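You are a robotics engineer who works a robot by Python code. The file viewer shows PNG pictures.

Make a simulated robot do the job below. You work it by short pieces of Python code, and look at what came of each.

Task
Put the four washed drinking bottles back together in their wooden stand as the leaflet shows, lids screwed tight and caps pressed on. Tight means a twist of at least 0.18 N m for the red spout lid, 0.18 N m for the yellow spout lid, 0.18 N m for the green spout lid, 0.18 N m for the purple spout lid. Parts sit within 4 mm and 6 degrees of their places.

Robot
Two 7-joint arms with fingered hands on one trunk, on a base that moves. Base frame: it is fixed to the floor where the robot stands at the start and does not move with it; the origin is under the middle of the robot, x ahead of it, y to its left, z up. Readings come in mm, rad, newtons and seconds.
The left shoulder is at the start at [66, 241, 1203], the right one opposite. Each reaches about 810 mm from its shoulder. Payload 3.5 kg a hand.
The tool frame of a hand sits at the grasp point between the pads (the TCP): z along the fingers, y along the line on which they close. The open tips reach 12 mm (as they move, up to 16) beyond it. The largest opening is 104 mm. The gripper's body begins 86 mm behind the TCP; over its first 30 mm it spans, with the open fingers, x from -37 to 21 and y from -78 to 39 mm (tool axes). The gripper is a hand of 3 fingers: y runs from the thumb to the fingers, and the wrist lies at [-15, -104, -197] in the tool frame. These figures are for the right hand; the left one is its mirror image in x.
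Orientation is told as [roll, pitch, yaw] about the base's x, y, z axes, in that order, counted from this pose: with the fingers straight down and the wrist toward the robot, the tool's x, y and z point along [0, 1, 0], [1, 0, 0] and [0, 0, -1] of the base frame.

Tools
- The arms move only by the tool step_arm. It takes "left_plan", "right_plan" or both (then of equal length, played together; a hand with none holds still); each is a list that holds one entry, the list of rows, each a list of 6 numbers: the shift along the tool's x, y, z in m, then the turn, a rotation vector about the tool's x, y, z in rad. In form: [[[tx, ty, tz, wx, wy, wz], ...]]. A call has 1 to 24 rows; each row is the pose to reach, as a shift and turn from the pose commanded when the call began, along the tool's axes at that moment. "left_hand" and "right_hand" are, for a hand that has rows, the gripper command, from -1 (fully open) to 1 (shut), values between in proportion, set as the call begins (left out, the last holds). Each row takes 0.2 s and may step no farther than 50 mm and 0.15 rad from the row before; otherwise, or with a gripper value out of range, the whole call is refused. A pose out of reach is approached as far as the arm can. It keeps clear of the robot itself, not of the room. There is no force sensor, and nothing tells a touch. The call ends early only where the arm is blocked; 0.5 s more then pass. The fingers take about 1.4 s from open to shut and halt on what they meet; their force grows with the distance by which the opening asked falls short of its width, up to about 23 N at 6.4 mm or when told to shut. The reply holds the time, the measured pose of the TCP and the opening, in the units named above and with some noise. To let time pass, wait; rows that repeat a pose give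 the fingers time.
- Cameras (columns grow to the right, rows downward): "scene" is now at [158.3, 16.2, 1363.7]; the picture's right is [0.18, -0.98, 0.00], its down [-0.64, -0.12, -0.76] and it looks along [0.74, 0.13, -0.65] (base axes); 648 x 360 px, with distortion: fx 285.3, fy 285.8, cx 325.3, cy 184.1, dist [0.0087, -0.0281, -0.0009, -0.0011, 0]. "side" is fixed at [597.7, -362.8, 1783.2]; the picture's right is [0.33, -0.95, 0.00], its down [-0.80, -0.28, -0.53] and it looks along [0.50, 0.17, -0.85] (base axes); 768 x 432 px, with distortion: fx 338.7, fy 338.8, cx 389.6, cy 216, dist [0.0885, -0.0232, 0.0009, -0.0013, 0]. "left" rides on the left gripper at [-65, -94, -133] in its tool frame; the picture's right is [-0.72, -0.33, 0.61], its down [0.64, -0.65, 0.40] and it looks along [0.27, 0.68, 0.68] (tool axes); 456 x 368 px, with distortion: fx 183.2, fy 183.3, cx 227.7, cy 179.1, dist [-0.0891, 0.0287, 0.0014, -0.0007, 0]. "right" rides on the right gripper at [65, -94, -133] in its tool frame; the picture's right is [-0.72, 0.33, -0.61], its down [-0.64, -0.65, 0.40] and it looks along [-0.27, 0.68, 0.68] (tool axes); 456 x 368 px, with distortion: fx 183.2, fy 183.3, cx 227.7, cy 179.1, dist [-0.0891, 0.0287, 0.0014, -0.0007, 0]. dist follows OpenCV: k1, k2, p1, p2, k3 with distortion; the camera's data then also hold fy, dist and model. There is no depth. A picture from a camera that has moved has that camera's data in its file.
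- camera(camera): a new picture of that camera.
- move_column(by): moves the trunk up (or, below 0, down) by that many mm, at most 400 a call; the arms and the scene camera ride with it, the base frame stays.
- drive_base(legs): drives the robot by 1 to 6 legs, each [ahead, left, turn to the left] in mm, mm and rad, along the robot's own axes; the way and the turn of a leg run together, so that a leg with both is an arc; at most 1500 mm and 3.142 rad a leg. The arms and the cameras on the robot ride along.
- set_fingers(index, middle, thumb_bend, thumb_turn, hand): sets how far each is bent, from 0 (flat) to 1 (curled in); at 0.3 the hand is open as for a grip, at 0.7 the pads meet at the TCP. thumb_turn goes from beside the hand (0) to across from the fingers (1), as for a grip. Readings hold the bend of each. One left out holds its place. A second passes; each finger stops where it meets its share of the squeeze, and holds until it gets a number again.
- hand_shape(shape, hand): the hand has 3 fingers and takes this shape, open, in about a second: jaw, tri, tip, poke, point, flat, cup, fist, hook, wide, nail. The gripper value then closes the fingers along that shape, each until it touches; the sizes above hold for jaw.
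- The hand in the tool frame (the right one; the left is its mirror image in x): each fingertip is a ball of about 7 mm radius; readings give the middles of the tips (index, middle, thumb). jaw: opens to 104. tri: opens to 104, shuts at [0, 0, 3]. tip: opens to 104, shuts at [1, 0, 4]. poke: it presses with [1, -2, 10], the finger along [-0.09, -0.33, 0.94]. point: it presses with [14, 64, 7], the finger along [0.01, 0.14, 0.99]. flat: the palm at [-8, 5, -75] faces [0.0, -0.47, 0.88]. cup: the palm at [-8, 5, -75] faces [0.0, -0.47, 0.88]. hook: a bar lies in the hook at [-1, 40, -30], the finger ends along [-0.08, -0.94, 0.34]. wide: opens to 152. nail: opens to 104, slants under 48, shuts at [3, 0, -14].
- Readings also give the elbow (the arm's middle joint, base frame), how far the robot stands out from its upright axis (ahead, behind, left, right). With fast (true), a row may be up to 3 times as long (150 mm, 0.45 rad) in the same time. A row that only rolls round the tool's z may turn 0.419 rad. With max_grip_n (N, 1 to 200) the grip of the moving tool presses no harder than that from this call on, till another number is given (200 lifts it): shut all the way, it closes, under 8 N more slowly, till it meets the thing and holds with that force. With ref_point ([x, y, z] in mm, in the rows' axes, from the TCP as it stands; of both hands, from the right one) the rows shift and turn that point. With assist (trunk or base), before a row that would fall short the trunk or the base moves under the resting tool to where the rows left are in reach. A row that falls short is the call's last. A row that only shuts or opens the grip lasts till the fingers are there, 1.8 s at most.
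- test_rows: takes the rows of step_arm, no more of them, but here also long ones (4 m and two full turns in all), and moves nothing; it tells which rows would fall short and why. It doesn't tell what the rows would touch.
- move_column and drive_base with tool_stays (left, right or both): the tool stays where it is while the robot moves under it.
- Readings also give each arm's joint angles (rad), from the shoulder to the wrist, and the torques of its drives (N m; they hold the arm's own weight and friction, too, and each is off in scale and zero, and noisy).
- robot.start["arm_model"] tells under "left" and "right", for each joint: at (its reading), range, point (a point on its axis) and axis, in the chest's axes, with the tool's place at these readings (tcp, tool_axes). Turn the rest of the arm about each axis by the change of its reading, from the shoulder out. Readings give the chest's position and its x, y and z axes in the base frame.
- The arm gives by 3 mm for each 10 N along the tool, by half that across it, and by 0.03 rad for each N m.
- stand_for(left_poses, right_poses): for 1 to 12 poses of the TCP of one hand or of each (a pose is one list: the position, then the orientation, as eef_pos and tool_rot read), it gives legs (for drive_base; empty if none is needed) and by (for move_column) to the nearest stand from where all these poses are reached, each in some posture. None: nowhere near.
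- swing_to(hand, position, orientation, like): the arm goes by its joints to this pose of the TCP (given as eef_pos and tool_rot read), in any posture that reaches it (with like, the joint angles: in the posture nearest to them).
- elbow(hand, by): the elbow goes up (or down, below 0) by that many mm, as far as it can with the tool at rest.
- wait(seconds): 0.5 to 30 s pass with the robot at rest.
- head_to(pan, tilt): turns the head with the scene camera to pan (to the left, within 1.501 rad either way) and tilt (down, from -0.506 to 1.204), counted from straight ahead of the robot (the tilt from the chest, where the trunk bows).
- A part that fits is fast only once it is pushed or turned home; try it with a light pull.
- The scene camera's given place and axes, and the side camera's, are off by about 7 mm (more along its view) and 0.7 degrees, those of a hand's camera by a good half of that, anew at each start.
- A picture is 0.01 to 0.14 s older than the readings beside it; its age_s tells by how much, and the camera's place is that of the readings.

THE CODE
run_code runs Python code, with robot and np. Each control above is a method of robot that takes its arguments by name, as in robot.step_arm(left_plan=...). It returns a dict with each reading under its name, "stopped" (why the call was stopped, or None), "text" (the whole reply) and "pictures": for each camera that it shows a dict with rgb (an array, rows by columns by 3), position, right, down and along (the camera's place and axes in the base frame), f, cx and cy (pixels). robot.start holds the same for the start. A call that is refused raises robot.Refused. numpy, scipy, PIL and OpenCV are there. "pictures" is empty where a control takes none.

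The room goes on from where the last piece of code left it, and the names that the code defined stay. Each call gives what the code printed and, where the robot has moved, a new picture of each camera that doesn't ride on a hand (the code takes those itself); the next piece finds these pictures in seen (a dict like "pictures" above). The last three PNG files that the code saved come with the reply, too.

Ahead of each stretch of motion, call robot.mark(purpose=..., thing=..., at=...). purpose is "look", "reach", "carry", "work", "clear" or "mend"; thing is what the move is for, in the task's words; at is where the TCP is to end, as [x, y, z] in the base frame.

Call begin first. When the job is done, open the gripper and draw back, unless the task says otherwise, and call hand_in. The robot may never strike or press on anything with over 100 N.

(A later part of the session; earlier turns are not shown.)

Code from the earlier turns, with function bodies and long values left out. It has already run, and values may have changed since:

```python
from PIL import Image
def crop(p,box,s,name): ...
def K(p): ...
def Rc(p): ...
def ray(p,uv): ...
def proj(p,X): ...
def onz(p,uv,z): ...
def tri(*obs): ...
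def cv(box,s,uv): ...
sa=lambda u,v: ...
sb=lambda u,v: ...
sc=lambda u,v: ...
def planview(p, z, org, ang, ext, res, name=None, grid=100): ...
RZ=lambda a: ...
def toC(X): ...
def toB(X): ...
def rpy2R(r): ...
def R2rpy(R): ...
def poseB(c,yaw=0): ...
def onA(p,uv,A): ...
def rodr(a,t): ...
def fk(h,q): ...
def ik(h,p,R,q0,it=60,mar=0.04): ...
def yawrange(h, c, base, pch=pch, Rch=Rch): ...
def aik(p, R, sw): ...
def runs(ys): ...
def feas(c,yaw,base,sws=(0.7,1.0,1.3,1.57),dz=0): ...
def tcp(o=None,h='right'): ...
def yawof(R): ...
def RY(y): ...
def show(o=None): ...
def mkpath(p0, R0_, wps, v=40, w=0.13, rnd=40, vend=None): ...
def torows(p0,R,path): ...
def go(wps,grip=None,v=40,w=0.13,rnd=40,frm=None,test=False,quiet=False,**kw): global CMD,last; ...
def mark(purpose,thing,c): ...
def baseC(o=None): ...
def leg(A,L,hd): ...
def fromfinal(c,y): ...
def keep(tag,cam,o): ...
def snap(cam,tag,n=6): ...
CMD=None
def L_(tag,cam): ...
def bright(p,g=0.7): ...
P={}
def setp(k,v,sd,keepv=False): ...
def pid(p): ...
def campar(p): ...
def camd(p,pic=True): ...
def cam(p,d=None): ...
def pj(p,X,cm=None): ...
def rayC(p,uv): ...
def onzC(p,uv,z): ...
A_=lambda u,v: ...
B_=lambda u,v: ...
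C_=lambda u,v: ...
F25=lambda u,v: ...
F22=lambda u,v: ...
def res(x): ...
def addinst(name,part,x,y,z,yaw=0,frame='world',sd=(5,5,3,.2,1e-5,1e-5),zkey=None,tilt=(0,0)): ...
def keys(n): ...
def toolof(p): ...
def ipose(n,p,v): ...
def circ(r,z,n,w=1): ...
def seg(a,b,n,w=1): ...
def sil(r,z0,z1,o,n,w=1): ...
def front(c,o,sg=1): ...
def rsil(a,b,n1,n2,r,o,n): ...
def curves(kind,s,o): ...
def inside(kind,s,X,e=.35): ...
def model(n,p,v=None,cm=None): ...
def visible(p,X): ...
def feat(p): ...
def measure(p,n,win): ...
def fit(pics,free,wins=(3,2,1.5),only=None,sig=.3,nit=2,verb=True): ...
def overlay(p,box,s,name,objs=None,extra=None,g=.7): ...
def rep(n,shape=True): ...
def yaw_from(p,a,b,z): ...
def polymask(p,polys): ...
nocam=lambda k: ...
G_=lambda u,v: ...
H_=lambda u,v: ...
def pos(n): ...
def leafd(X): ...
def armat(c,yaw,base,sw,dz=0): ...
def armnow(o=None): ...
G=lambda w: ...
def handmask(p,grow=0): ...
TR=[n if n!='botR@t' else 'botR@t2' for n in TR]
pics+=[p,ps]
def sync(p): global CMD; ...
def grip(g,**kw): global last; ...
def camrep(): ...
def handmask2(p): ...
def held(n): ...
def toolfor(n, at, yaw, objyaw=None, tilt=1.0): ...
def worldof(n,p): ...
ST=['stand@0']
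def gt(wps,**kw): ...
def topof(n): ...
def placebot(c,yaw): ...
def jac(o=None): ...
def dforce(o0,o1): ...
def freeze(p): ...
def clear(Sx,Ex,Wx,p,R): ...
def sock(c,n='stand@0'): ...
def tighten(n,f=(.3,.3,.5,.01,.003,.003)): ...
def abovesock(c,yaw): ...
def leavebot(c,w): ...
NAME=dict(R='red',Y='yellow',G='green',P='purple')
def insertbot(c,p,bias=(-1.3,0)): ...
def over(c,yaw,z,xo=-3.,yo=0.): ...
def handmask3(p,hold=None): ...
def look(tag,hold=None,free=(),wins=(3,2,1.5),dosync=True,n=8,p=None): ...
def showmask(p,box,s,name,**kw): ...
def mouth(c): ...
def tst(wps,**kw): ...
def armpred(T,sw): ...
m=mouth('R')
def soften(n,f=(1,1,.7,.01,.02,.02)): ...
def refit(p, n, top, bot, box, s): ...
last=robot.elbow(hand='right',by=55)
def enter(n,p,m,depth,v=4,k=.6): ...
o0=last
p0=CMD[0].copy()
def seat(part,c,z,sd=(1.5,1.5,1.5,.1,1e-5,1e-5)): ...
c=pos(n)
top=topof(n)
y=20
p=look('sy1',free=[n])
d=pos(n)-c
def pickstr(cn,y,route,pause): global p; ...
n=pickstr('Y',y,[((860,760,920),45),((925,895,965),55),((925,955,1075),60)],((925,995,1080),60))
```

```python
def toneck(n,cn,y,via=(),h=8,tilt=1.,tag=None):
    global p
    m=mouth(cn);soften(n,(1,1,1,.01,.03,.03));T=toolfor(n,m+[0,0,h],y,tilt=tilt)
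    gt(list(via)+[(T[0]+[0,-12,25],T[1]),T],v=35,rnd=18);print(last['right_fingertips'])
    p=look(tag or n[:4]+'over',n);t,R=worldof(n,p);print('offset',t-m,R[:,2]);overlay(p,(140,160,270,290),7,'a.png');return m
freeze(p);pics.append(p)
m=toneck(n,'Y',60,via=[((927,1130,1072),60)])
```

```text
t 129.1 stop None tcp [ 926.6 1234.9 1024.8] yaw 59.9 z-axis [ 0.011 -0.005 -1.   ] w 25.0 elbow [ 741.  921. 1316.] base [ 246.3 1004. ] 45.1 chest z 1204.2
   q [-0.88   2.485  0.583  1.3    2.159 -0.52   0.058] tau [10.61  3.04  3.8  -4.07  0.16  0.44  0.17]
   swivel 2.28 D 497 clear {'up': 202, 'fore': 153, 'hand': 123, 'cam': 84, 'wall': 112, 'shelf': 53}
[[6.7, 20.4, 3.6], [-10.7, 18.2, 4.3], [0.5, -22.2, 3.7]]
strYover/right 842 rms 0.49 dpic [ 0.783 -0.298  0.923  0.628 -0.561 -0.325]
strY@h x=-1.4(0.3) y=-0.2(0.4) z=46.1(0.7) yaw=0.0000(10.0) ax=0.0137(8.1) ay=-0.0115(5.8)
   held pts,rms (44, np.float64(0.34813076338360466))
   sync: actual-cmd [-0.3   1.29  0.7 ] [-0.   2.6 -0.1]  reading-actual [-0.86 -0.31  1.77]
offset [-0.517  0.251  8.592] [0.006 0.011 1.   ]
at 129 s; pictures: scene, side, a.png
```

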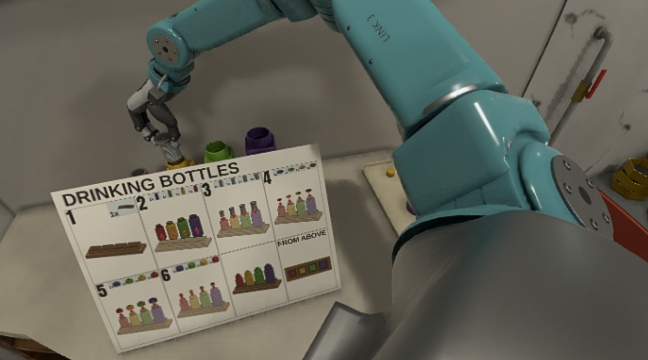

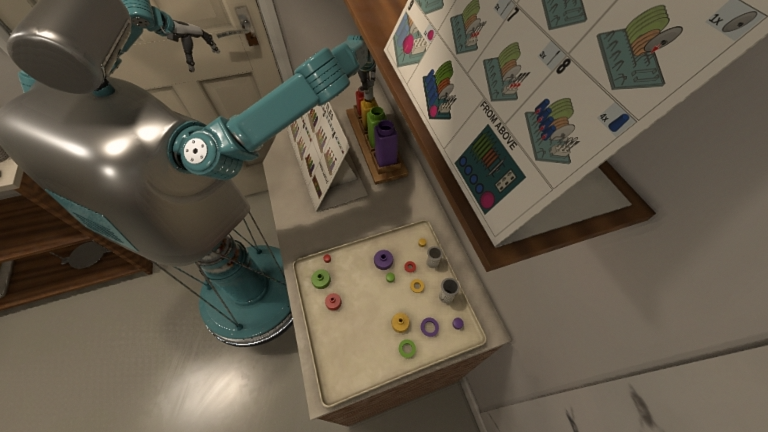

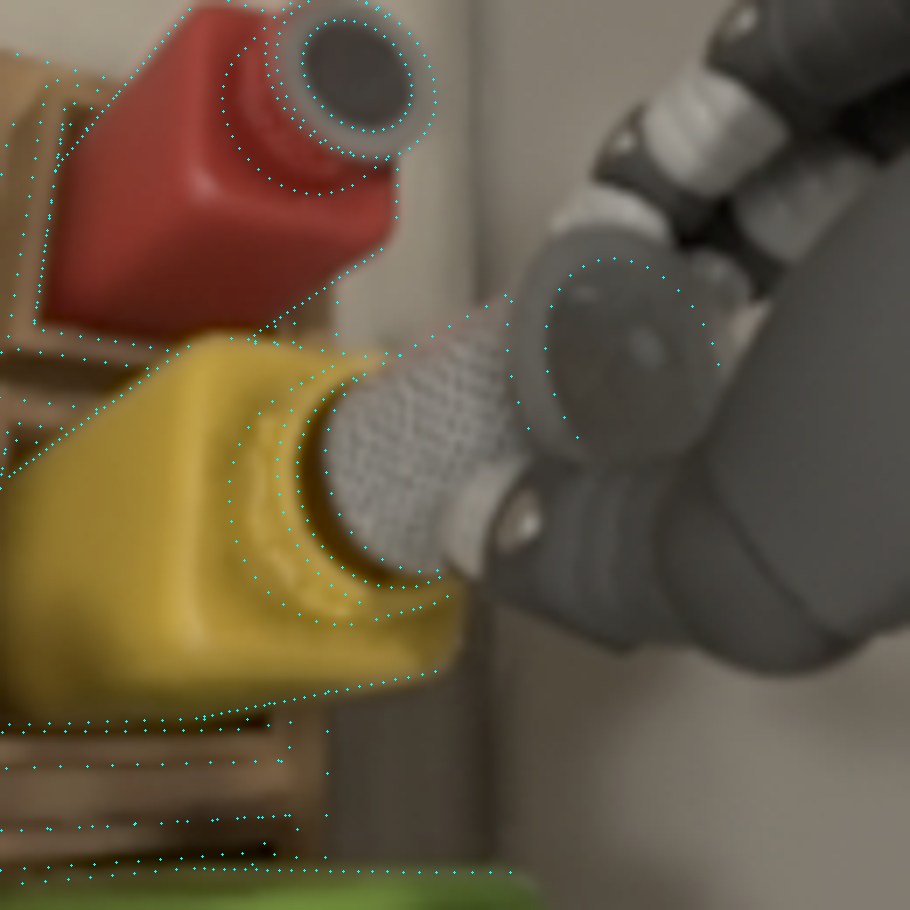

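```python
def finishstr(n,cn,p,m,w):
    global last
    r=tst([(CMD[0]+[0,0,-held(n)[0][2]+3],CMD[1])],v=8);print(r)
    if 'every' not in r[1]:return
    freeze(p);pics.append(p);t0=worldof(n,p)[0]
    lag,f=enter(n,p,m,6)
    if f[2]>1.8 or lag[2]>3:return
    q=look(n[:4]+'in',n,dosync=False);t,R=worldof(n,q);e=t-m;print('offset',e,R[:,2]);overlay(q,(140,160,270,290),6,'b.png')
    if e[2]>-4 or R[2,2]<.995:return
    o0=last;go([(CMD[0]+np.r_[-.5*e[:2],-(held(n)[0][2]-13.5-6)],CMD[1])],v=8);armnow();print('lag',tcp()[0]-CMD[0],'force',dforce(o0,last))
    if (tcp()[0]-CMD[0])[2]>3.5:return
    mark('clear',NAME[cn]+' bottle\'s strainer',CMD[0]+[0,-50,60]);grip(G(w));p0=CMD[0].copy()
    gt([(p0+[0,0,35],CMD[1]),(p0+[-3,-50,60],55)],v=35,rnd=20)
    s=seat('str',cn,m[2]+2-P['str%s.H'%cn]);q=look(n[:4]+'out',free=[s]);print(pos(s)+[0,0,P['str%s.H'%cn]]-m);pics.append(q)
    overlay(q,(100,60,290,300),4.5,'a.png')
finishstr(n,'Y',p,m,56)
```

```text
(7, 'every row is in reach')
t 130.5 stop None tcp [ 925.9 1234.8 1007.1] yaw 59.9 z-axis [ 0.014 -0.005 -1.   ] w 25.0 elbow [ 743.  919. 1308.] base [ 246.3 1004. ] 45.1 chest z 1204.2
   q [-0.906  2.484  0.576  1.306  2.143 -0.485  0.066] tau [11.16  2.52  3.75 -3.65  0.2   0.38  0.2 ]
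lag [-2.082 -0.14  -1.335] force [ 0.774  0.774 -0.998] [[6.7, 20.4, 3.6], [-10.7, 18.2, 4.3], [0.5, -22.2, 3.7]]
strYin/right 817 rms 0.54 dpic [-0.245 -0.186  1.104  0.747 -1.829  0.082]
   poor fit: {'botY@s': 0.64}
strY@h x=-1.1(0.5) y=0.5(0.7) z=46.0(0.7) yaw=-0.0000(10.0) ax=-0.0006(11.4) ay=-0.0180(8.0)
   held pts,rms (32, np.float64(0.4870135218050819))
offset [-0.127 -0.23  -6.917] [ 0.005 -0.005  1.   ]
t 131.8 stop None tcp [ 928.3 1233.7  981.8] yaw 59.9 z-axis [ 0.011 -0.005 -1.   ] w 25.0 elbow [ 747.  927. 1295.] base [ 246.3 1004. ] 45.1 chest z 1204.2
   q [-0.958  2.489  0.569  1.302  2.126 -0.431  0.079] tau [10.74  3.14  3.92 -3.9   0.14  0.4   0.18]
   swivel 2.31 D 496 clear {'up': 186, 'fore': 122, 'hand': 108, 'cam': 49, 'wall': 112, 'shelf': 65}
lag [ 0.269 -1.391 -0.135] force [-0.485 -0.601  0.793]
   grip t 133.3 w 54.8 [[7.5, 34.3, 4.6], [-11.2, 35.0, 3.8], [0.6, -36.6, 3.7]] None
t 134.8 stop None tcp [ 923.8 1185.  1041.4] yaw 55.2 z-axis [-0.002 -0.006 -1.   ] w 55.2 elbow [ 735.  870. 1339.] base [ 246.4 1004.1] 45.1 chest z 1206.1
   q [-0.712  2.374  0.48   1.473  2.037 -0.529  0.213] tau [ 9.26  4.95  4.19 -4.15  0.27  0.27  0.09]
   swivel 2.24 D 469 clear {'up': 226, 'fore': 166, 'hand': 124, 'cam': 98, 'wall': 119, 'shelf': 38}
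strYout/right 955 rms 0.45 dpic [-0.082  0.224  0.533 -1.227 -0.082  0.137]
strY@s x=928.1(0.5) y=1233.4(0.4) z=916.3(0.9)
   sync: actual-cmd [-0.32  0.17 -0.53] [-6.6  2.1  3.5]  reading-actual [-0.93 -0.31 -0.01]
[-1.548 -0.516  1.981]
at 135 s; pictures: scene, side, b.png, a.png
```

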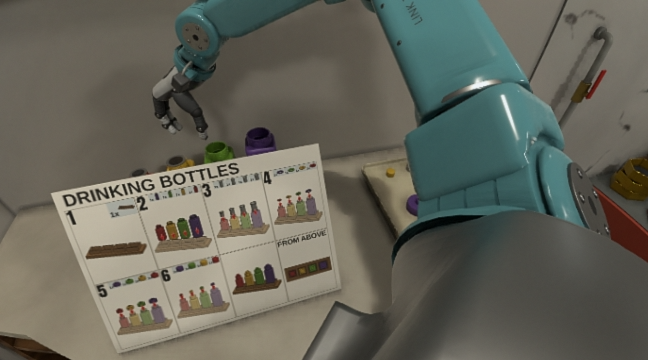

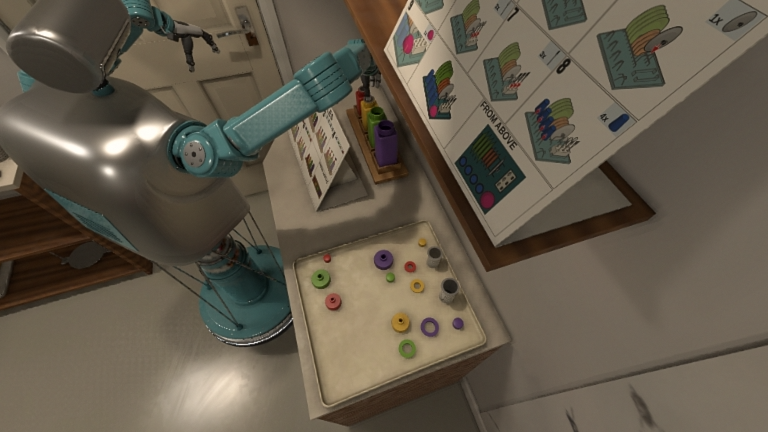

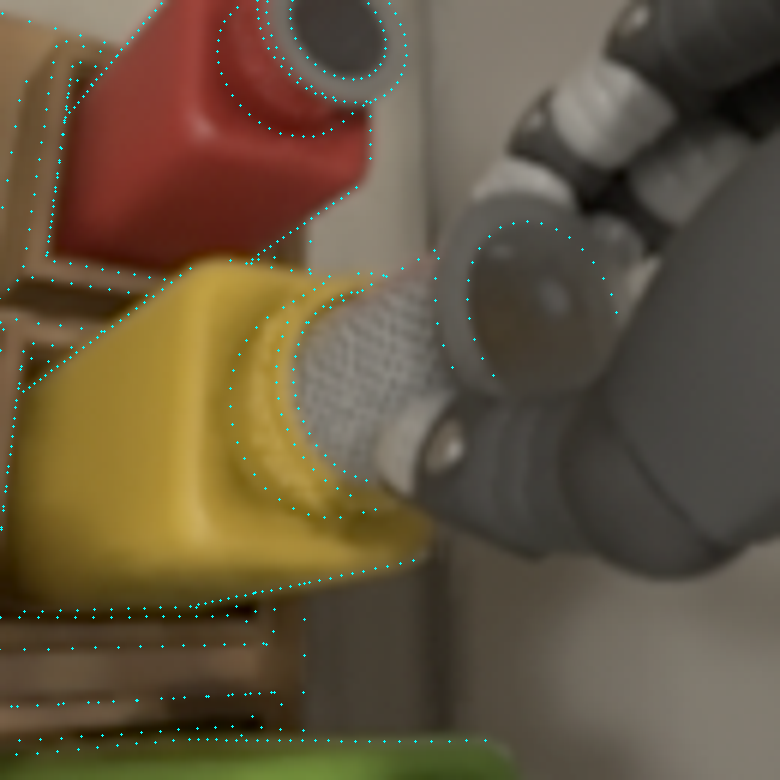

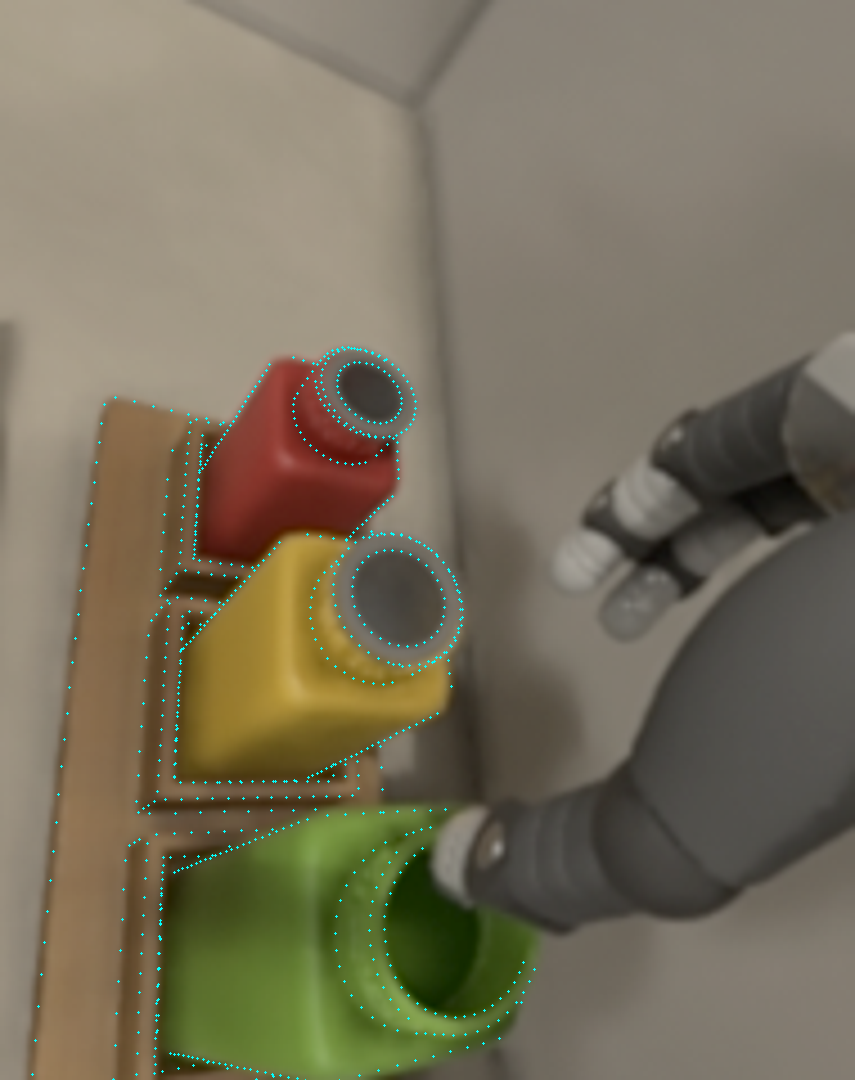

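```python
def reach(n,y,route,w,h=20,what=None,zg=-7):
    global p
    c=pos(n);top=topof(n);mark('reach',what,over(c,y,top+zg))
    gt(route+[(over(c,y,top+h+55),y),(over(c,y,top+h),y)],rnd=40,v=44,grip=G(w))
    p=look(n[:-2]+'pre',free=[n]);d=pos(n)-c;print('moved',d);pics.append(p);overlay(p,(0,60,400,368),2.5,'b.png');return np.linalg.norm(d)
y=25
reach('strG@t',y,[((924,1090,1047),53),((920,930,1040),48)],63,what='green bottle\'s strainer')
```

```text
t 138.3 stop None tcp [932.2 625.1 891.2] yaw 24.6 z-axis [-0.004  0.004 -1.   ] w 62.0 elbow [ 597.  611. 1215.] base [ 246.3 1004. ] 45.1 chest z 1205.6
   q [ 1.463  1.979 -1.932  1.223  2.459 -0.564 -0.908] tau [-0.27  3.17  4.74 -2.01  0.42  0.2   0.19]
   swivel 1.98 D 508 clear {'up': 291, 'fore': 323, 'hand': 326, 'cam': 273, 'wall': 152, 'shelf': 202}
strGpre/right 469 rms 0.54 dpic [-0.056 -0.258  0.089 -0.502 -0.269  0.911]
   poor fit: {'lidP@t': 0.8, 'capP@t': 0.64, 'ringY@t': 0.75}
strG@t x=935.8(0.1) y=624.6(0.1) z=805.0(0.7)
   sync: actual-cmd [-2.44 -2.11 -1.73] [ 4.2  3.3 -6.3]  reading-actual [ 0.1  -0.28  0.14]
moved [-0.015 -0.131  0.   ]
at 138 s; pictures: scene, side, b.png
```

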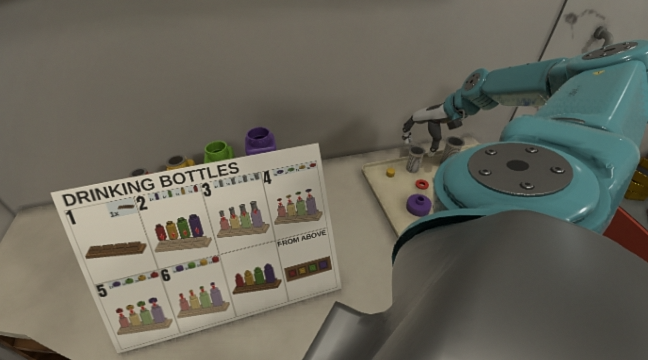

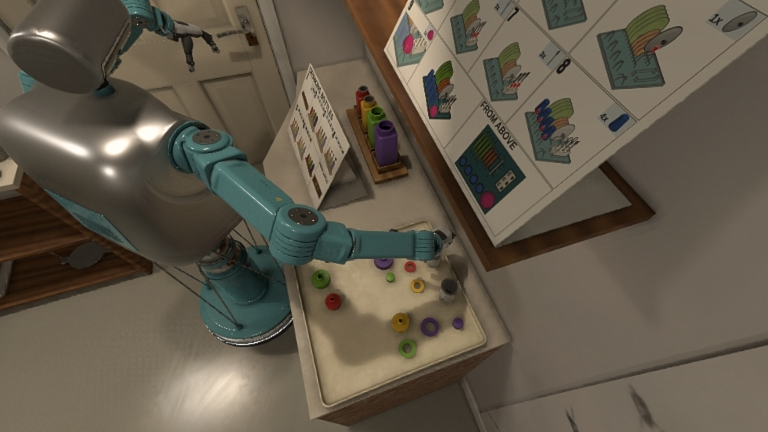

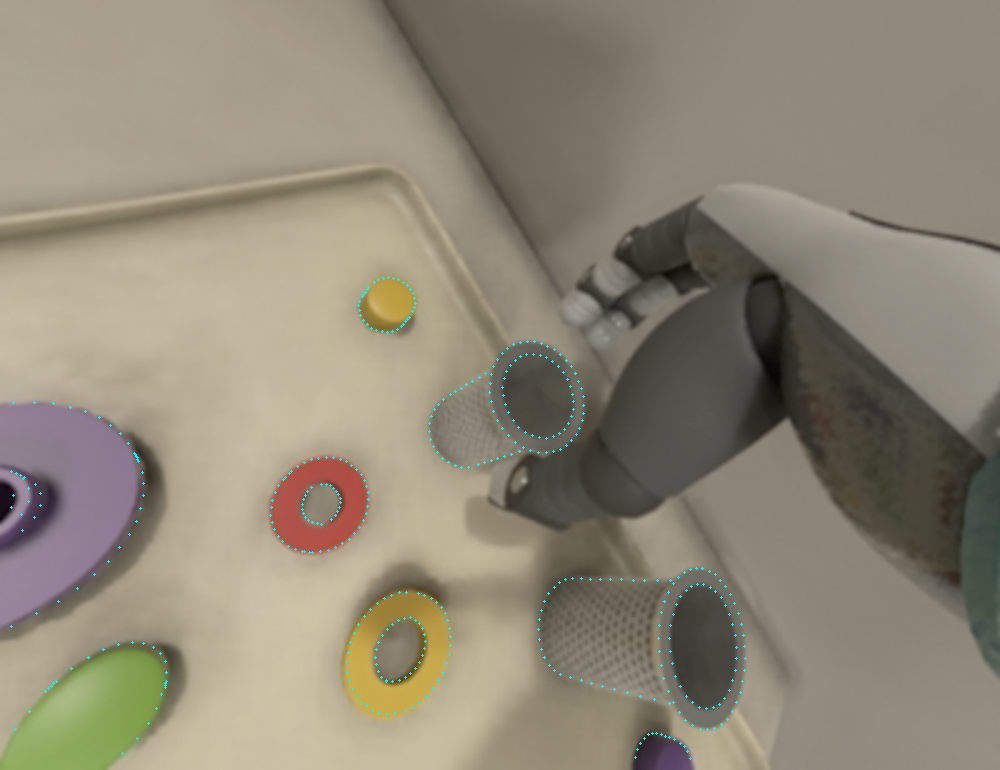

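```python
n=pickstr('G',y,[((905,800,1000),42)],((875,975,1060),55))
```

```text
t 139.4 stop None tcp [935.9 627.9 867.8] yaw 25.2 z-axis [ 0.006 -0.001 -1.   ] w 62.0 elbow [ 606.  615. 1200.] base [ 246.3 1004. ] 45.1 chest z 1205.5
   q [ 1.569  1.939 -2.068  1.178  2.513 -0.527 -0.983] tau [ 0.46  1.45  3.99 -2.42  0.58  0.01  0.05]
   swivel 2.00 D 514 clear {'up': 287, 'fore': 315, 'hand': 327, 'cam': 273, 'wall': 149, 'shelf': 215}
   grip t 141.1 w 32.0 [[6.2, 22.1, 3.5], [-11.2, 21.2, 4.1], [0.0, -27.3, 3.4]] None
t 144.0 stop None tcp [ 876.3  975.1 1058.9] yaw 55.2 z-axis [ 0.006  0.005 -1.   ] w 31.9 elbow [ 657.  659. 1263.] base [ 246.3 1004. ] 45.1 chest z 1205.6
   q [ 0.796  1.829 -0.654  1.963  1.721 -0.867  0.073] tau [ 4.34  8.6   5.61 -2.11  0.31  0.3   0.12]
   swivel 1.62 D 371 clear {'up': 276, 'fore': 168, 'hand': 87, 'cam': 108, 'wall': 169, 'shelf': 80}
[[6.4, 20.3, 2.3], [-11.2, 21.2, 4.1], [-0.9, -26.1, 3.5]]
sG2/right 678 rms 0.42 dpic [-0.715  0.279  0.519  0.863  0.393 -0.02 ]
strG@h x=-0.4(0.4) y=-3.4(0.6) z=59.8(1.2) ax=0.0329(8.1) ay=-0.0459(5.4)
   held pts,rms (48, np.float64(0.45788469286243005))
   sync: actual-cmd [ 0.94  0.51 -1.16] [ 4.3 -6.2  2.5]  reading-actual [ 0.41 -0.45  0.06]
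at 144 s; pictures: scene, side, a.png
```

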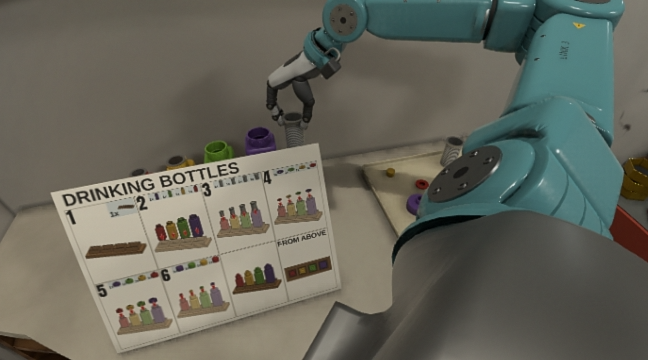

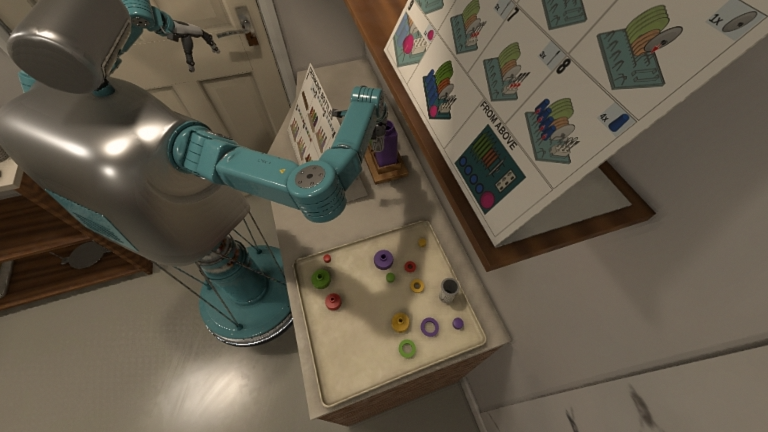

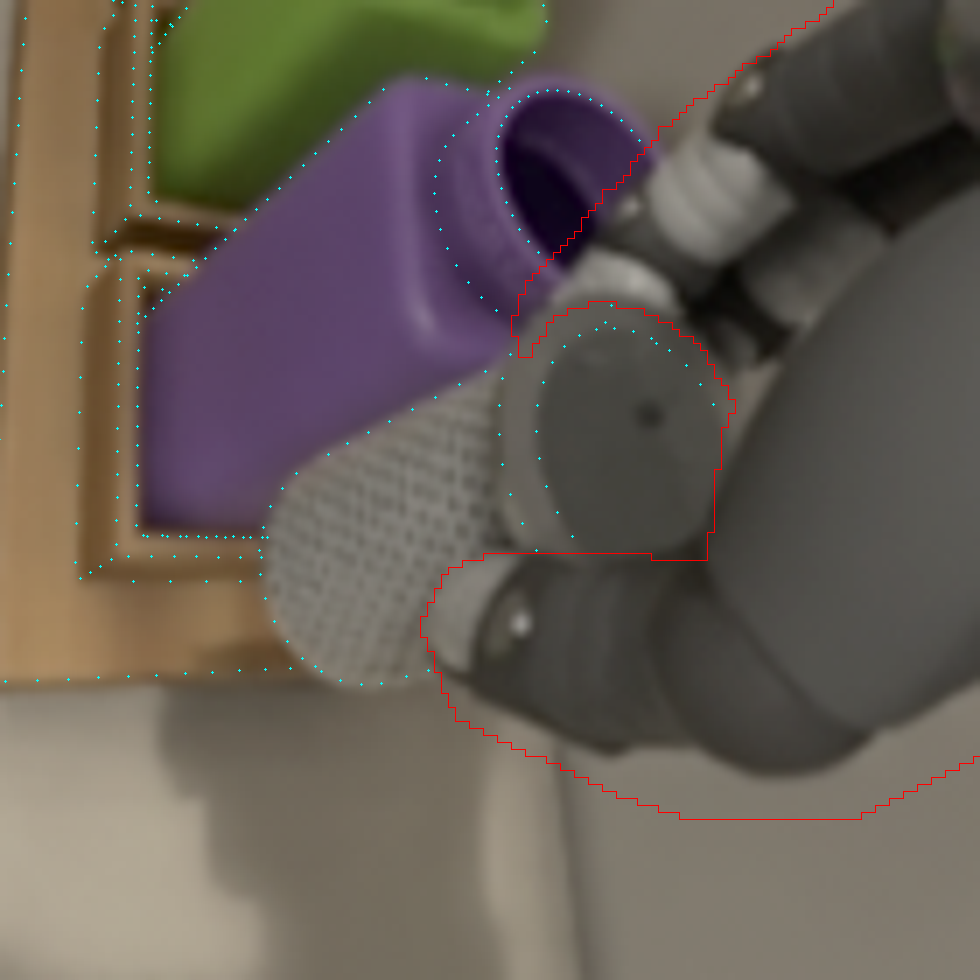

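```python
freeze(p);pics.append(p)
m=toneck(n,'G',58,via=[((882,1030,1082),56)])
Image.open('a.png').save('c.png')
e=worldof(n,p)[0]-m
if np.hypot(*e[:2])<3: finishstr(n,'G',p,m,61)
```

```text
t 146.1 stop None tcp [ 927.2 1146.  1054.3] yaw 57.9 z-axis [ 0.05   0.001 -0.999] w 30.8 elbow [ 748.  833. 1119.] base [ 246.3 1004. ] 45.1 chest z 1205.6
   q [ 1.124  0.953 -0.546  1.583  1.086 -1.419  0.103] tau [8.82 4.9  4.72 1.77 0.06 0.45 0.23]
   swivel 0.91 D 449 clear {'up': 77, 'fore': 64, 'hand': 128, 'cam': 103, 'wall': 122, 'shelf': 88}
[[5.2, 19.9, 3.7], [-11.2, 21.2, 4.1], [-0.9, -26.1, 3.5]]
strGover/right 1030 rms 0.49 dpic [-0.403  0.683  0.588 -1.553  0.566 -1.529]
strG@h x=-1.0(0.3) y=-4.0(0.4) z=59.1(0.8) yaw=0.0000(10.0) ax=0.0330(6.9) ay=-0.0364(4.7)
   held pts,rms (47, np.float64(0.49703766003105554))
   sync: actual-cmd [-0.62  0.14 -1.73] [-2.   4.9 -1.2]  reading-actual [ 0.72 -0.5   0.08]
offset [-0.745 -0.856  7.014] [-0.003  0.007  1.   ]
(9, 'every row is in reach')
t 147.3 stop None tcp [ 925.8 1147.7 1043. ] yaw 57.9 z-axis [ 0.051  0.002 -0.999] w 30.8 elbow [ 744.  834. 1116.] base [ 246.3 1004. ] 45.1 chest z 1205.5
   q [ 1.096  0.953 -0.548  1.585  1.075 -1.391  0.106] tau [9.08 5.   4.72 1.76 0.11 0.46 0.16]
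lag [-1.366  0.336  1.792] force [ 0.134  0.211 -0.323] [[5.2, 19.9, 3.7], [-11.2, 21.2, 4.1], [-0.9, -26.1, 3.5]]
strGin/right 994 rms 0.49 dpic [-0.04   0.427  0.518 -0.241  0.174  0.256]
   poor fit: {'botG@s': 0.66}
strG@h x=-0.9(0.5) y=-4.3(0.5) z=59.3(0.8) yaw=0.0000(10.0) ax=0.0389(8.3) ay=-0.0398(7.1)
   held pts,rms (36, np.float64(0.5709242820903694))
offset [-0.691  0.723 -4.71 ] [0.003 0.01  1.   ]
t 149.1 stop None tcp [ 927.4 1146.4 1003.8] yaw 57.9 z-axis [ 0.051  0.002 -0.999] w 30.8 elbow [ 742.  823. 1106.] base [ 246.3 1004. ] 45.1 chest z 1206.3
   q [ 1.005  0.974 -0.576  1.592  1.063 -1.279  0.113] tau [8.39 5.29 5.   1.65 0.06 0.41 0.18]
   swivel 0.99 D 447 clear {'up': 84, 'fore': 45, 'hand': 107, 'cam': 57, 'wall': 122, 'shelf': 140}
lag [-0.123 -0.679  2.345] force [-0.144  0.239  0.268]
   grip t 150.5 w 59.9 [[6.8, 37.3, 4.1], [-10.6, 38.3, 3.8], [0.5, -39.3, 3.2]] None
t 152.0 stop None tcp [ 922.9 1096.8 1064. ] yaw 55.2 z-axis [ 0.005 -0.001 -1.   ] w 61.2 elbow [ 740.  792. 1135.] base [ 246.3 1004. ] 45.1 chest z 1206.3
   q [ 1.056  1.098 -0.487  1.651  1.201 -1.426  0.136] tau [8.21 4.95 4.5  0.6  0.24 0.28 0.08]
   swivel 0.96 D 436 clear {'up': 122, 'fore': 99, 'hand': 131, 'cam': 117, 'wall': 121, 'shelf': 76}
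strGout/right 984 rms 0.46 dpic [-0.693  0.657 -0.442  1.118  1.227 -0.881]
   poor fit: {'botG@s': 0.64}
strG@s x=929.3(0.5) y=1143.8(0.4) z=923.4(0.8)
   sync: actual-cmd [-1.06  0.01  2.02] [ 0.7 -5.9  2.6]  reading-actual [-0.55 -0.22  0.53]
[0.311 0.284 3.077]
at 152 s; pictures: scene, side, c.png, b.png, a.png
```

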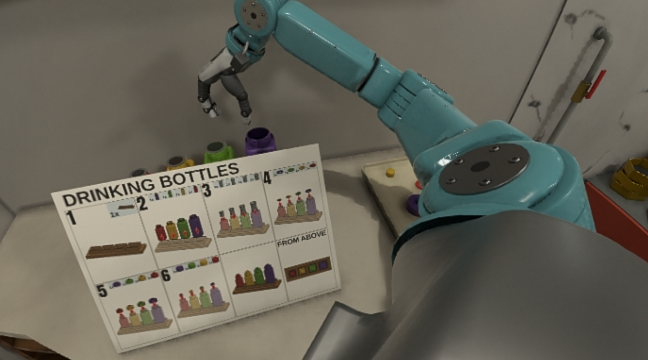

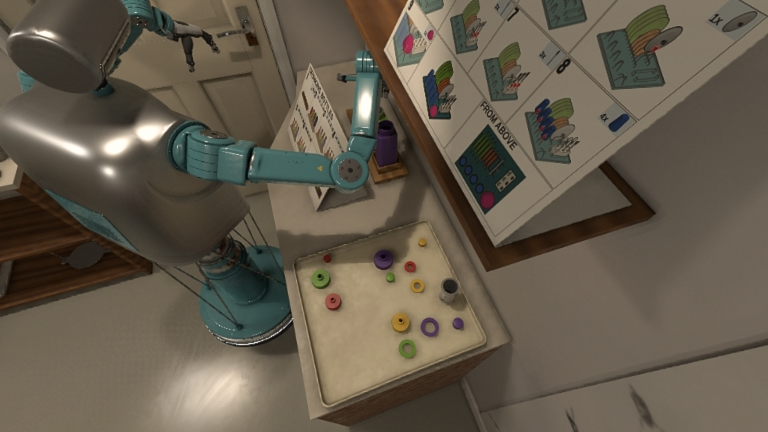

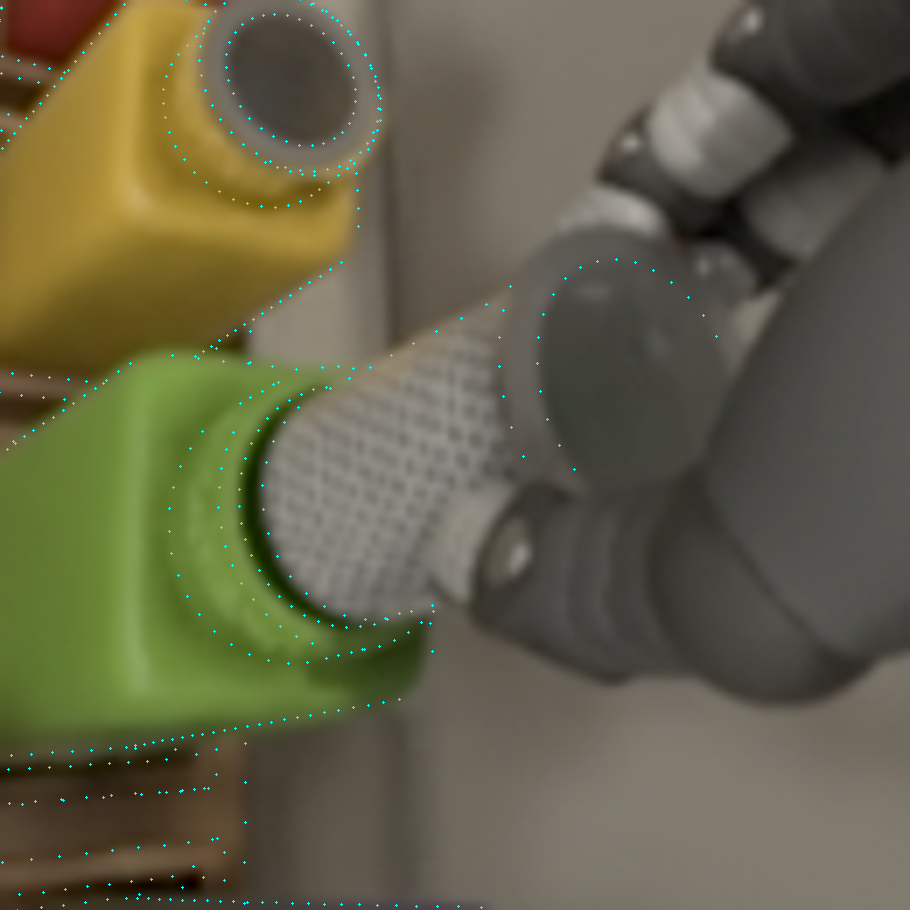

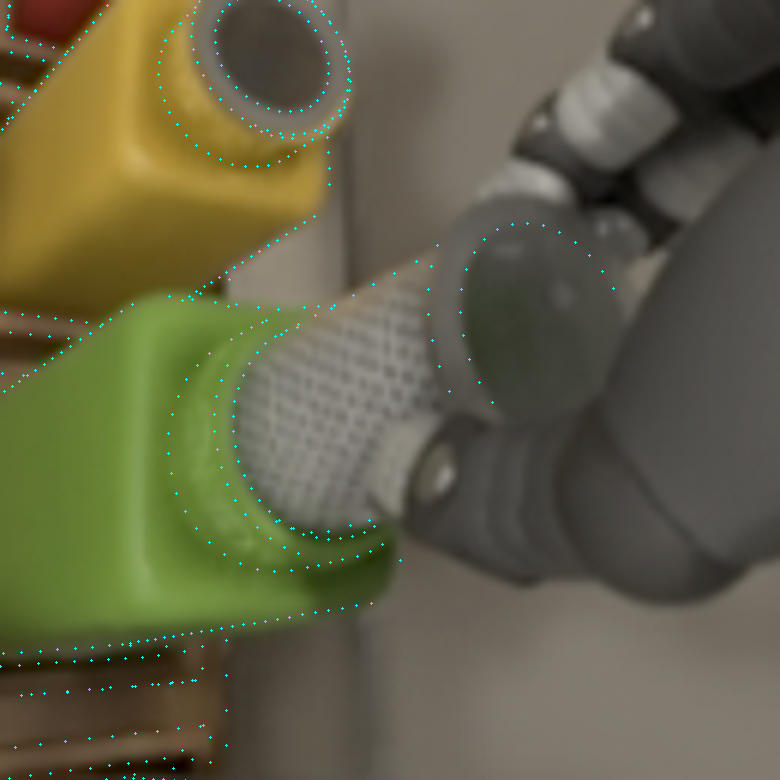

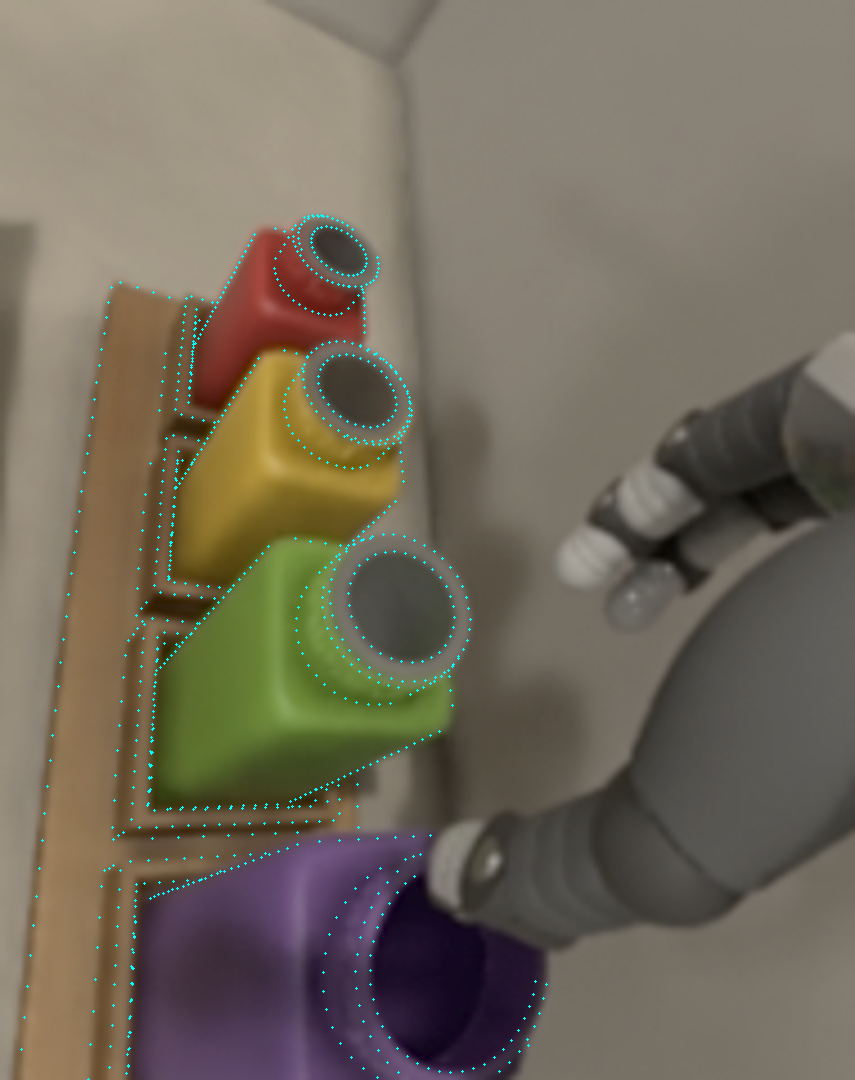

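```python
y=0
if reach('strP@t',y,[((920,930,1055),45)],68,what='purple bottle\'s strainer')<2:
    n=pickstr('P',y,[((915,780,1020),30)],((922,965,1100),48))
```

```text
t 155.8 stop None tcp [928.4 515.8 907.7] yaw 0.2 z-axis [-0.005 -0.001 -1.   ] w 67.0 elbow [ 589.  607. 1209.] base [ 246.3 1004. ] 45.1 chest z 1206.1
   q [ 1.539  2.012 -1.983  1.002  2.311 -0.564 -0.565] tau [-1.19  3.07  4.21 -2.44  0.36  0.37  0.19]
   swivel 1.97 D 536 clear {'up': 294, 'fore': 360, 'hand': 403, 'cam': 335, 'wall': 171, 'shelf': 204}
strPpre/right 330 rms 0.57 dpic [-0.972  0.357  1.378  3.262 -1.291  0.716]
   poor fit: {'capY@t': 0.73, 'capP@t': 0.77, 'ringY@t': 0.72}
strP@t x=930.1(0.2) y=511.8(0.2) z=805.0(0.7)
   sync: actual-cmd [-0.55  0.62 -1.09] [0.5 3.6 4.3]  reading-actual [-1.02  0.61  1.84]
moved [0.122 0.211 0.   ]
t 157.1 stop None tcp [929.7 514.2 882.3] yaw -0.4 z-axis [ 0.003 -0.007 -1.   ] w 67.0 elbow [ 590.  606. 1192.] base [ 246.3 1004. ] 45.1 chest z 1206.1
   q [ 1.646  1.99  -2.112  0.969  2.339 -0.518 -0.604] tau [-0.59  0.19  3.56 -2.98  0.44  0.32  0.12]
   swivel 1.99 D 540 clear {'up': 291, 'fore': 353, 'hand': 401, 'cam': 337, 'wall': 172, 'shelf': 222}
   grip t 158.8 w 37.0 [[5.3, 23.0, 3.9], [-10.7, 23.8, 3.9], [-0.1, -28.7, 3.0]] None
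t 162.2 stop None tcp [ 923.   965.2 1102.2] yaw 47.5 z-axis [ 0.003 -0.004 -1.   ] w 35.7 elbow [ 674.  675. 1270.] base [ 246.3 1004. ] 45.1 chest z 1205.2
   q [ 0.475  1.805 -0.232  1.759  1.74  -1.009  0.106] tau [ 5.11 11.27  5.21 -2.07  0.16  0.44  0.16]
   swivel 1.56 D 414 clear {'up': 270, 'fore': 217, 'hand': 149, 'cam': 153, 'wall': 133, 'shelf': 37}
[[5.3, 23.0, 3.9], [-11.6, 22.9, 4.6], [-0.8, -27.4, 3.2]]
sP2/right 950 rms 0.45 dpic [-0.243  0.468  0.355  0.908  1.257 -0.98 ]
strP@h x=0.5(0.4) y=-5.0(0.4) z=74.3(1.0) ax=0.0493(7.7) ay=-0.0472(4.7)
   held pts,rms (51, np.float64(0.5295577534430724))
   sync: actual-cmd [0.61 0.52 2.73] [-6.9 -4.3 -9.2]  reading-actual [ 0.42 -0.35 -0.53]
at 162 s; pictures: scene, side, b.png, a.png
```

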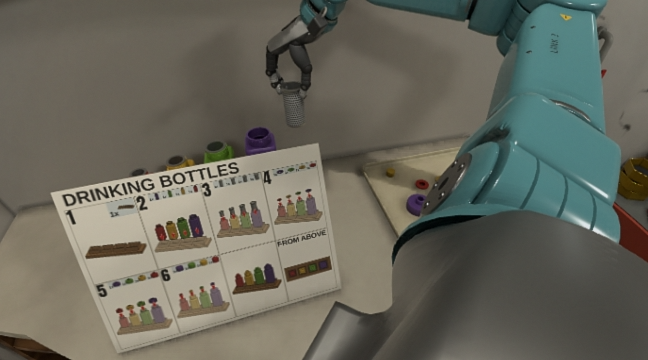

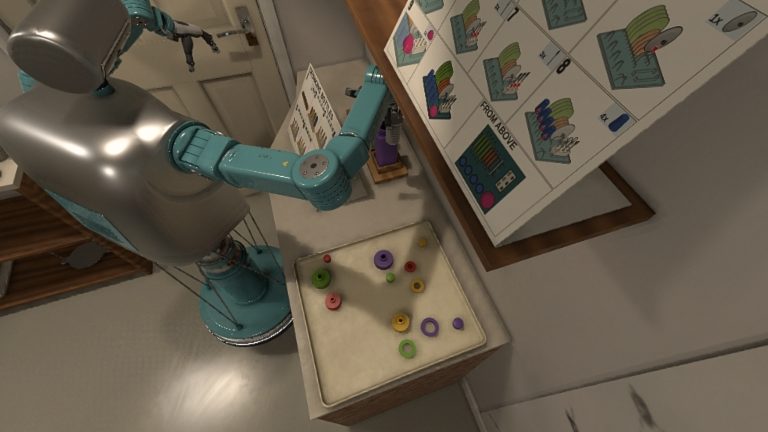

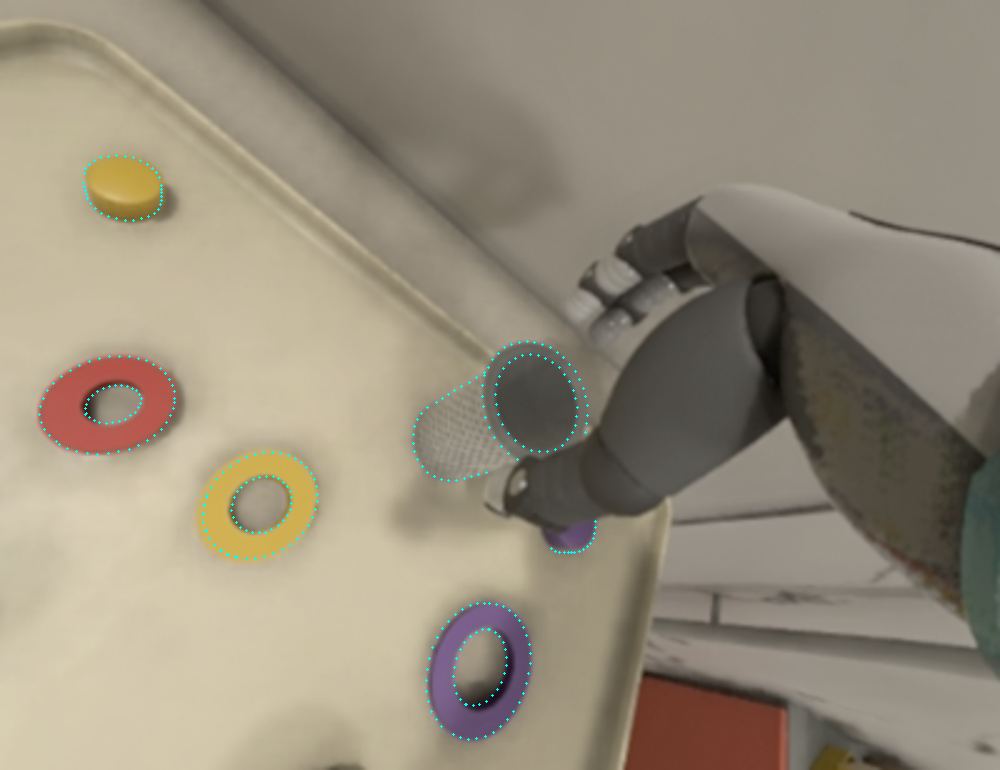

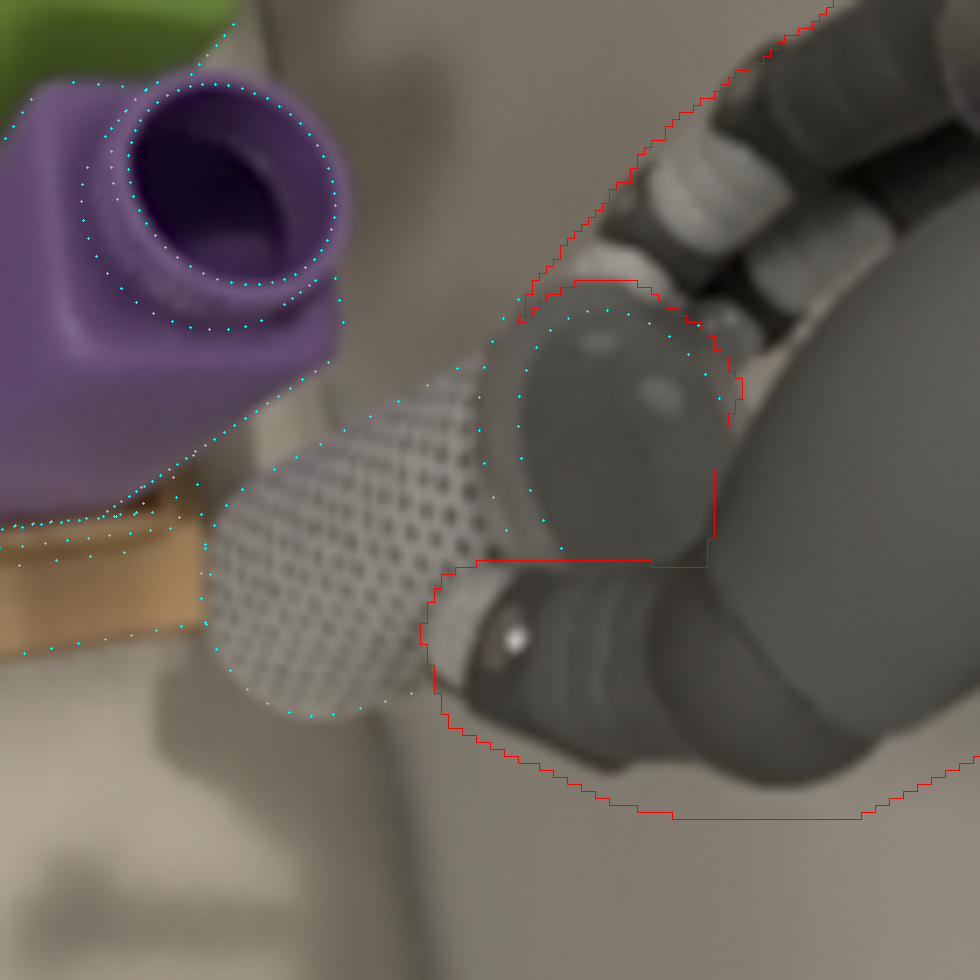

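```python
def toneck(n,cn,y,via=(),h=8,tilt=1.,tag=None,up=25):
    global p
    m=mouth(cn);soften(n,(1,1,1,.01,.03,.03));T=toolfor(n,m+[0,0,h],y,tilt=tilt)
    gt(list(via)+[(T[0]+[0,-10,up],T[1]),T],v=35,rnd=min(18,up));print(last['right_fingertips'])
    p=look(tag or n[:-2]+'over',n);t,R=worldof(n,p);print('offset',t-m,R[:,2]);overlay(p,(140,160,270,290),7,'c.png');return m
freeze(p);pics.append(p)
m=toneck(n,'P',50,up=12)
e=worldof(n,p)[0]-m
if np.hypot(*e[:2])<3: finishstr(n,'P',p,m,66)
```

```text
t 163.6 stop None tcp [ 925.4 1050.7 1088. ] yaw 50.3 z-axis [ 0.062  0.009 -0.998] w 34.7 elbow [ 701.  731. 1310.] base [ 246.3 1004. ] 45.1 chest z 1203.6
   q [-0.159  1.967  0.237  1.765  1.712 -0.764  0.278] tau [ 6.76  9.34  5.03 -2.51 -0.01  0.47  0.13]
   swivel 1.83 D 413 clear {'up': 259, 'fore': 191, 'hand': 140, 'cam': 131, 'wall': 138, 'shelf': 46}
[[6.4, 22.8, 3.3], [-11.2, 22.2, 3.9], [0.4, -27.2, 2.7]]
strPover/right 1002 rms 0.49 dpic [-0.221  0.176 -0.776 -0.139  0.725 -0.821]
   poor fit: {'botP@s': 0.77}
strP@h x=1.7(0.3) y=-5.4(0.3) z=73.9(0.8) yaw=0.0000(10.0) ax=0.0450(6.4) ay=-0.0646(4.2)
   held pts,rms (48, np.float64(0.526138554003395))
   sync: actual-cmd [-0.03  1.11 -1.89] [1.7 5.6 2.9]  reading-actual [-0.57 -0.66 -0.77]
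offset [-1.665  1.769  6.359] [ 0.016 -0.016  1.   ]
(11, 'every row is in reach')
t 165.0 stop None tcp [ 928.1 1048.9 1075.3] yaw 50.3 z-axis [ 0.062  0.012 -0.998] w 33.9 elbow [ 702.  727. 1303.] base [ 246.3 1004. ] 45.1 chest z 1203.6
   q [-0.169  1.948  0.222  1.768  1.688 -0.742  0.278] tau [ 5.95  9.5   5.28 -2.95  0.09  0.4   0.09]
lag [ 0.401 -0.714 -1.113] force [0.193 0.168 0.197] [[6.4, 22.8, 3.3], [-10.8, 22.5, 4.0], [0.4, -27.9, 3.3]]
strPin/right 1014 rms 0.54 dpic [-0.173  1.283 -0.179 -2.298 -0.592 -0.552]
   poor fit: {'botP@s': 0.81}
strP@h x=2.3(0.3) y=-4.1(0.4) z=74.1(0.8) yaw=0.0000(10.0) ax=0.0290(5.9) ay=-0.0747(4.4)
   held pts,rms (49, np.float64(0.5460701986080675))
offset [ 1.347  0.956 -6.701] [ 0.015 -0.034  0.999]
t 167.2 stop None tcp [ 926.8 1049.5 1023.5] yaw 50.3 z-axis [ 0.062  0.012 -0.998] w 33.8 elbow [ 708.  735. 1291.] base [ 246.3 1004. ] 45.1 chest z 1203.6
   q [-0.279  1.927  0.188  1.799  1.559 -0.611  0.372] tau [ 6.65  8.96  4.95 -2.37  0.04  0.28  0.15]
   swivel 1.90 D 406 clear {'up': 247, 'fore': 134, 'hand': 107, 'cam': 69, 'wall': 137, 'shelf': 83}
lag [-0.211  0.394  1.669] force [ 0.801  0.651 -0.477]
   grip t 168.6 w 66.0 [[5.3, 39.1, 4.3], [-11.5, 40.1, 3.8], [-0.5, -41.5, 2.6]] None
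t 170.0 stop None tcp [ 924.9  995.9 1082.3] yaw 55.3 z-axis [ 0.002  0.003 -1.   ] w 66.2 elbow [ 690.  696. 1258.] base [ 246.3 1004. ] 45.1 chest z 1203.6
   q [ 0.108  1.74   0.119  1.71   1.765 -0.993 -0.021] tau [ 4.88 11.84  5.57 -1.92  0.35  0.37  0.09]
   swivel 1.54 D 424 clear {'up': 253, 'fore': 195, 'hand': 141, 'cam': 135, 'wall': 119, 'shelf': 58}
strPout/right 922 rms 0.46 dpic [-0.395  0.041  0.799  1.175  2.637 -0.423]
strP@s x=927.8(0.4) y=1046.4(0.4) z=929.4(0.7)
   sync: actual-cmd [ 0.98 -2.14  0.27] [ 3.7 -4.2  3.5]  reading-actual [-0.05 -1.1   0.2 ]
[ 0.307 -0.825  3.08 ]
at 170 s; pictures: scene, side, c.png, b.png, a.png
```

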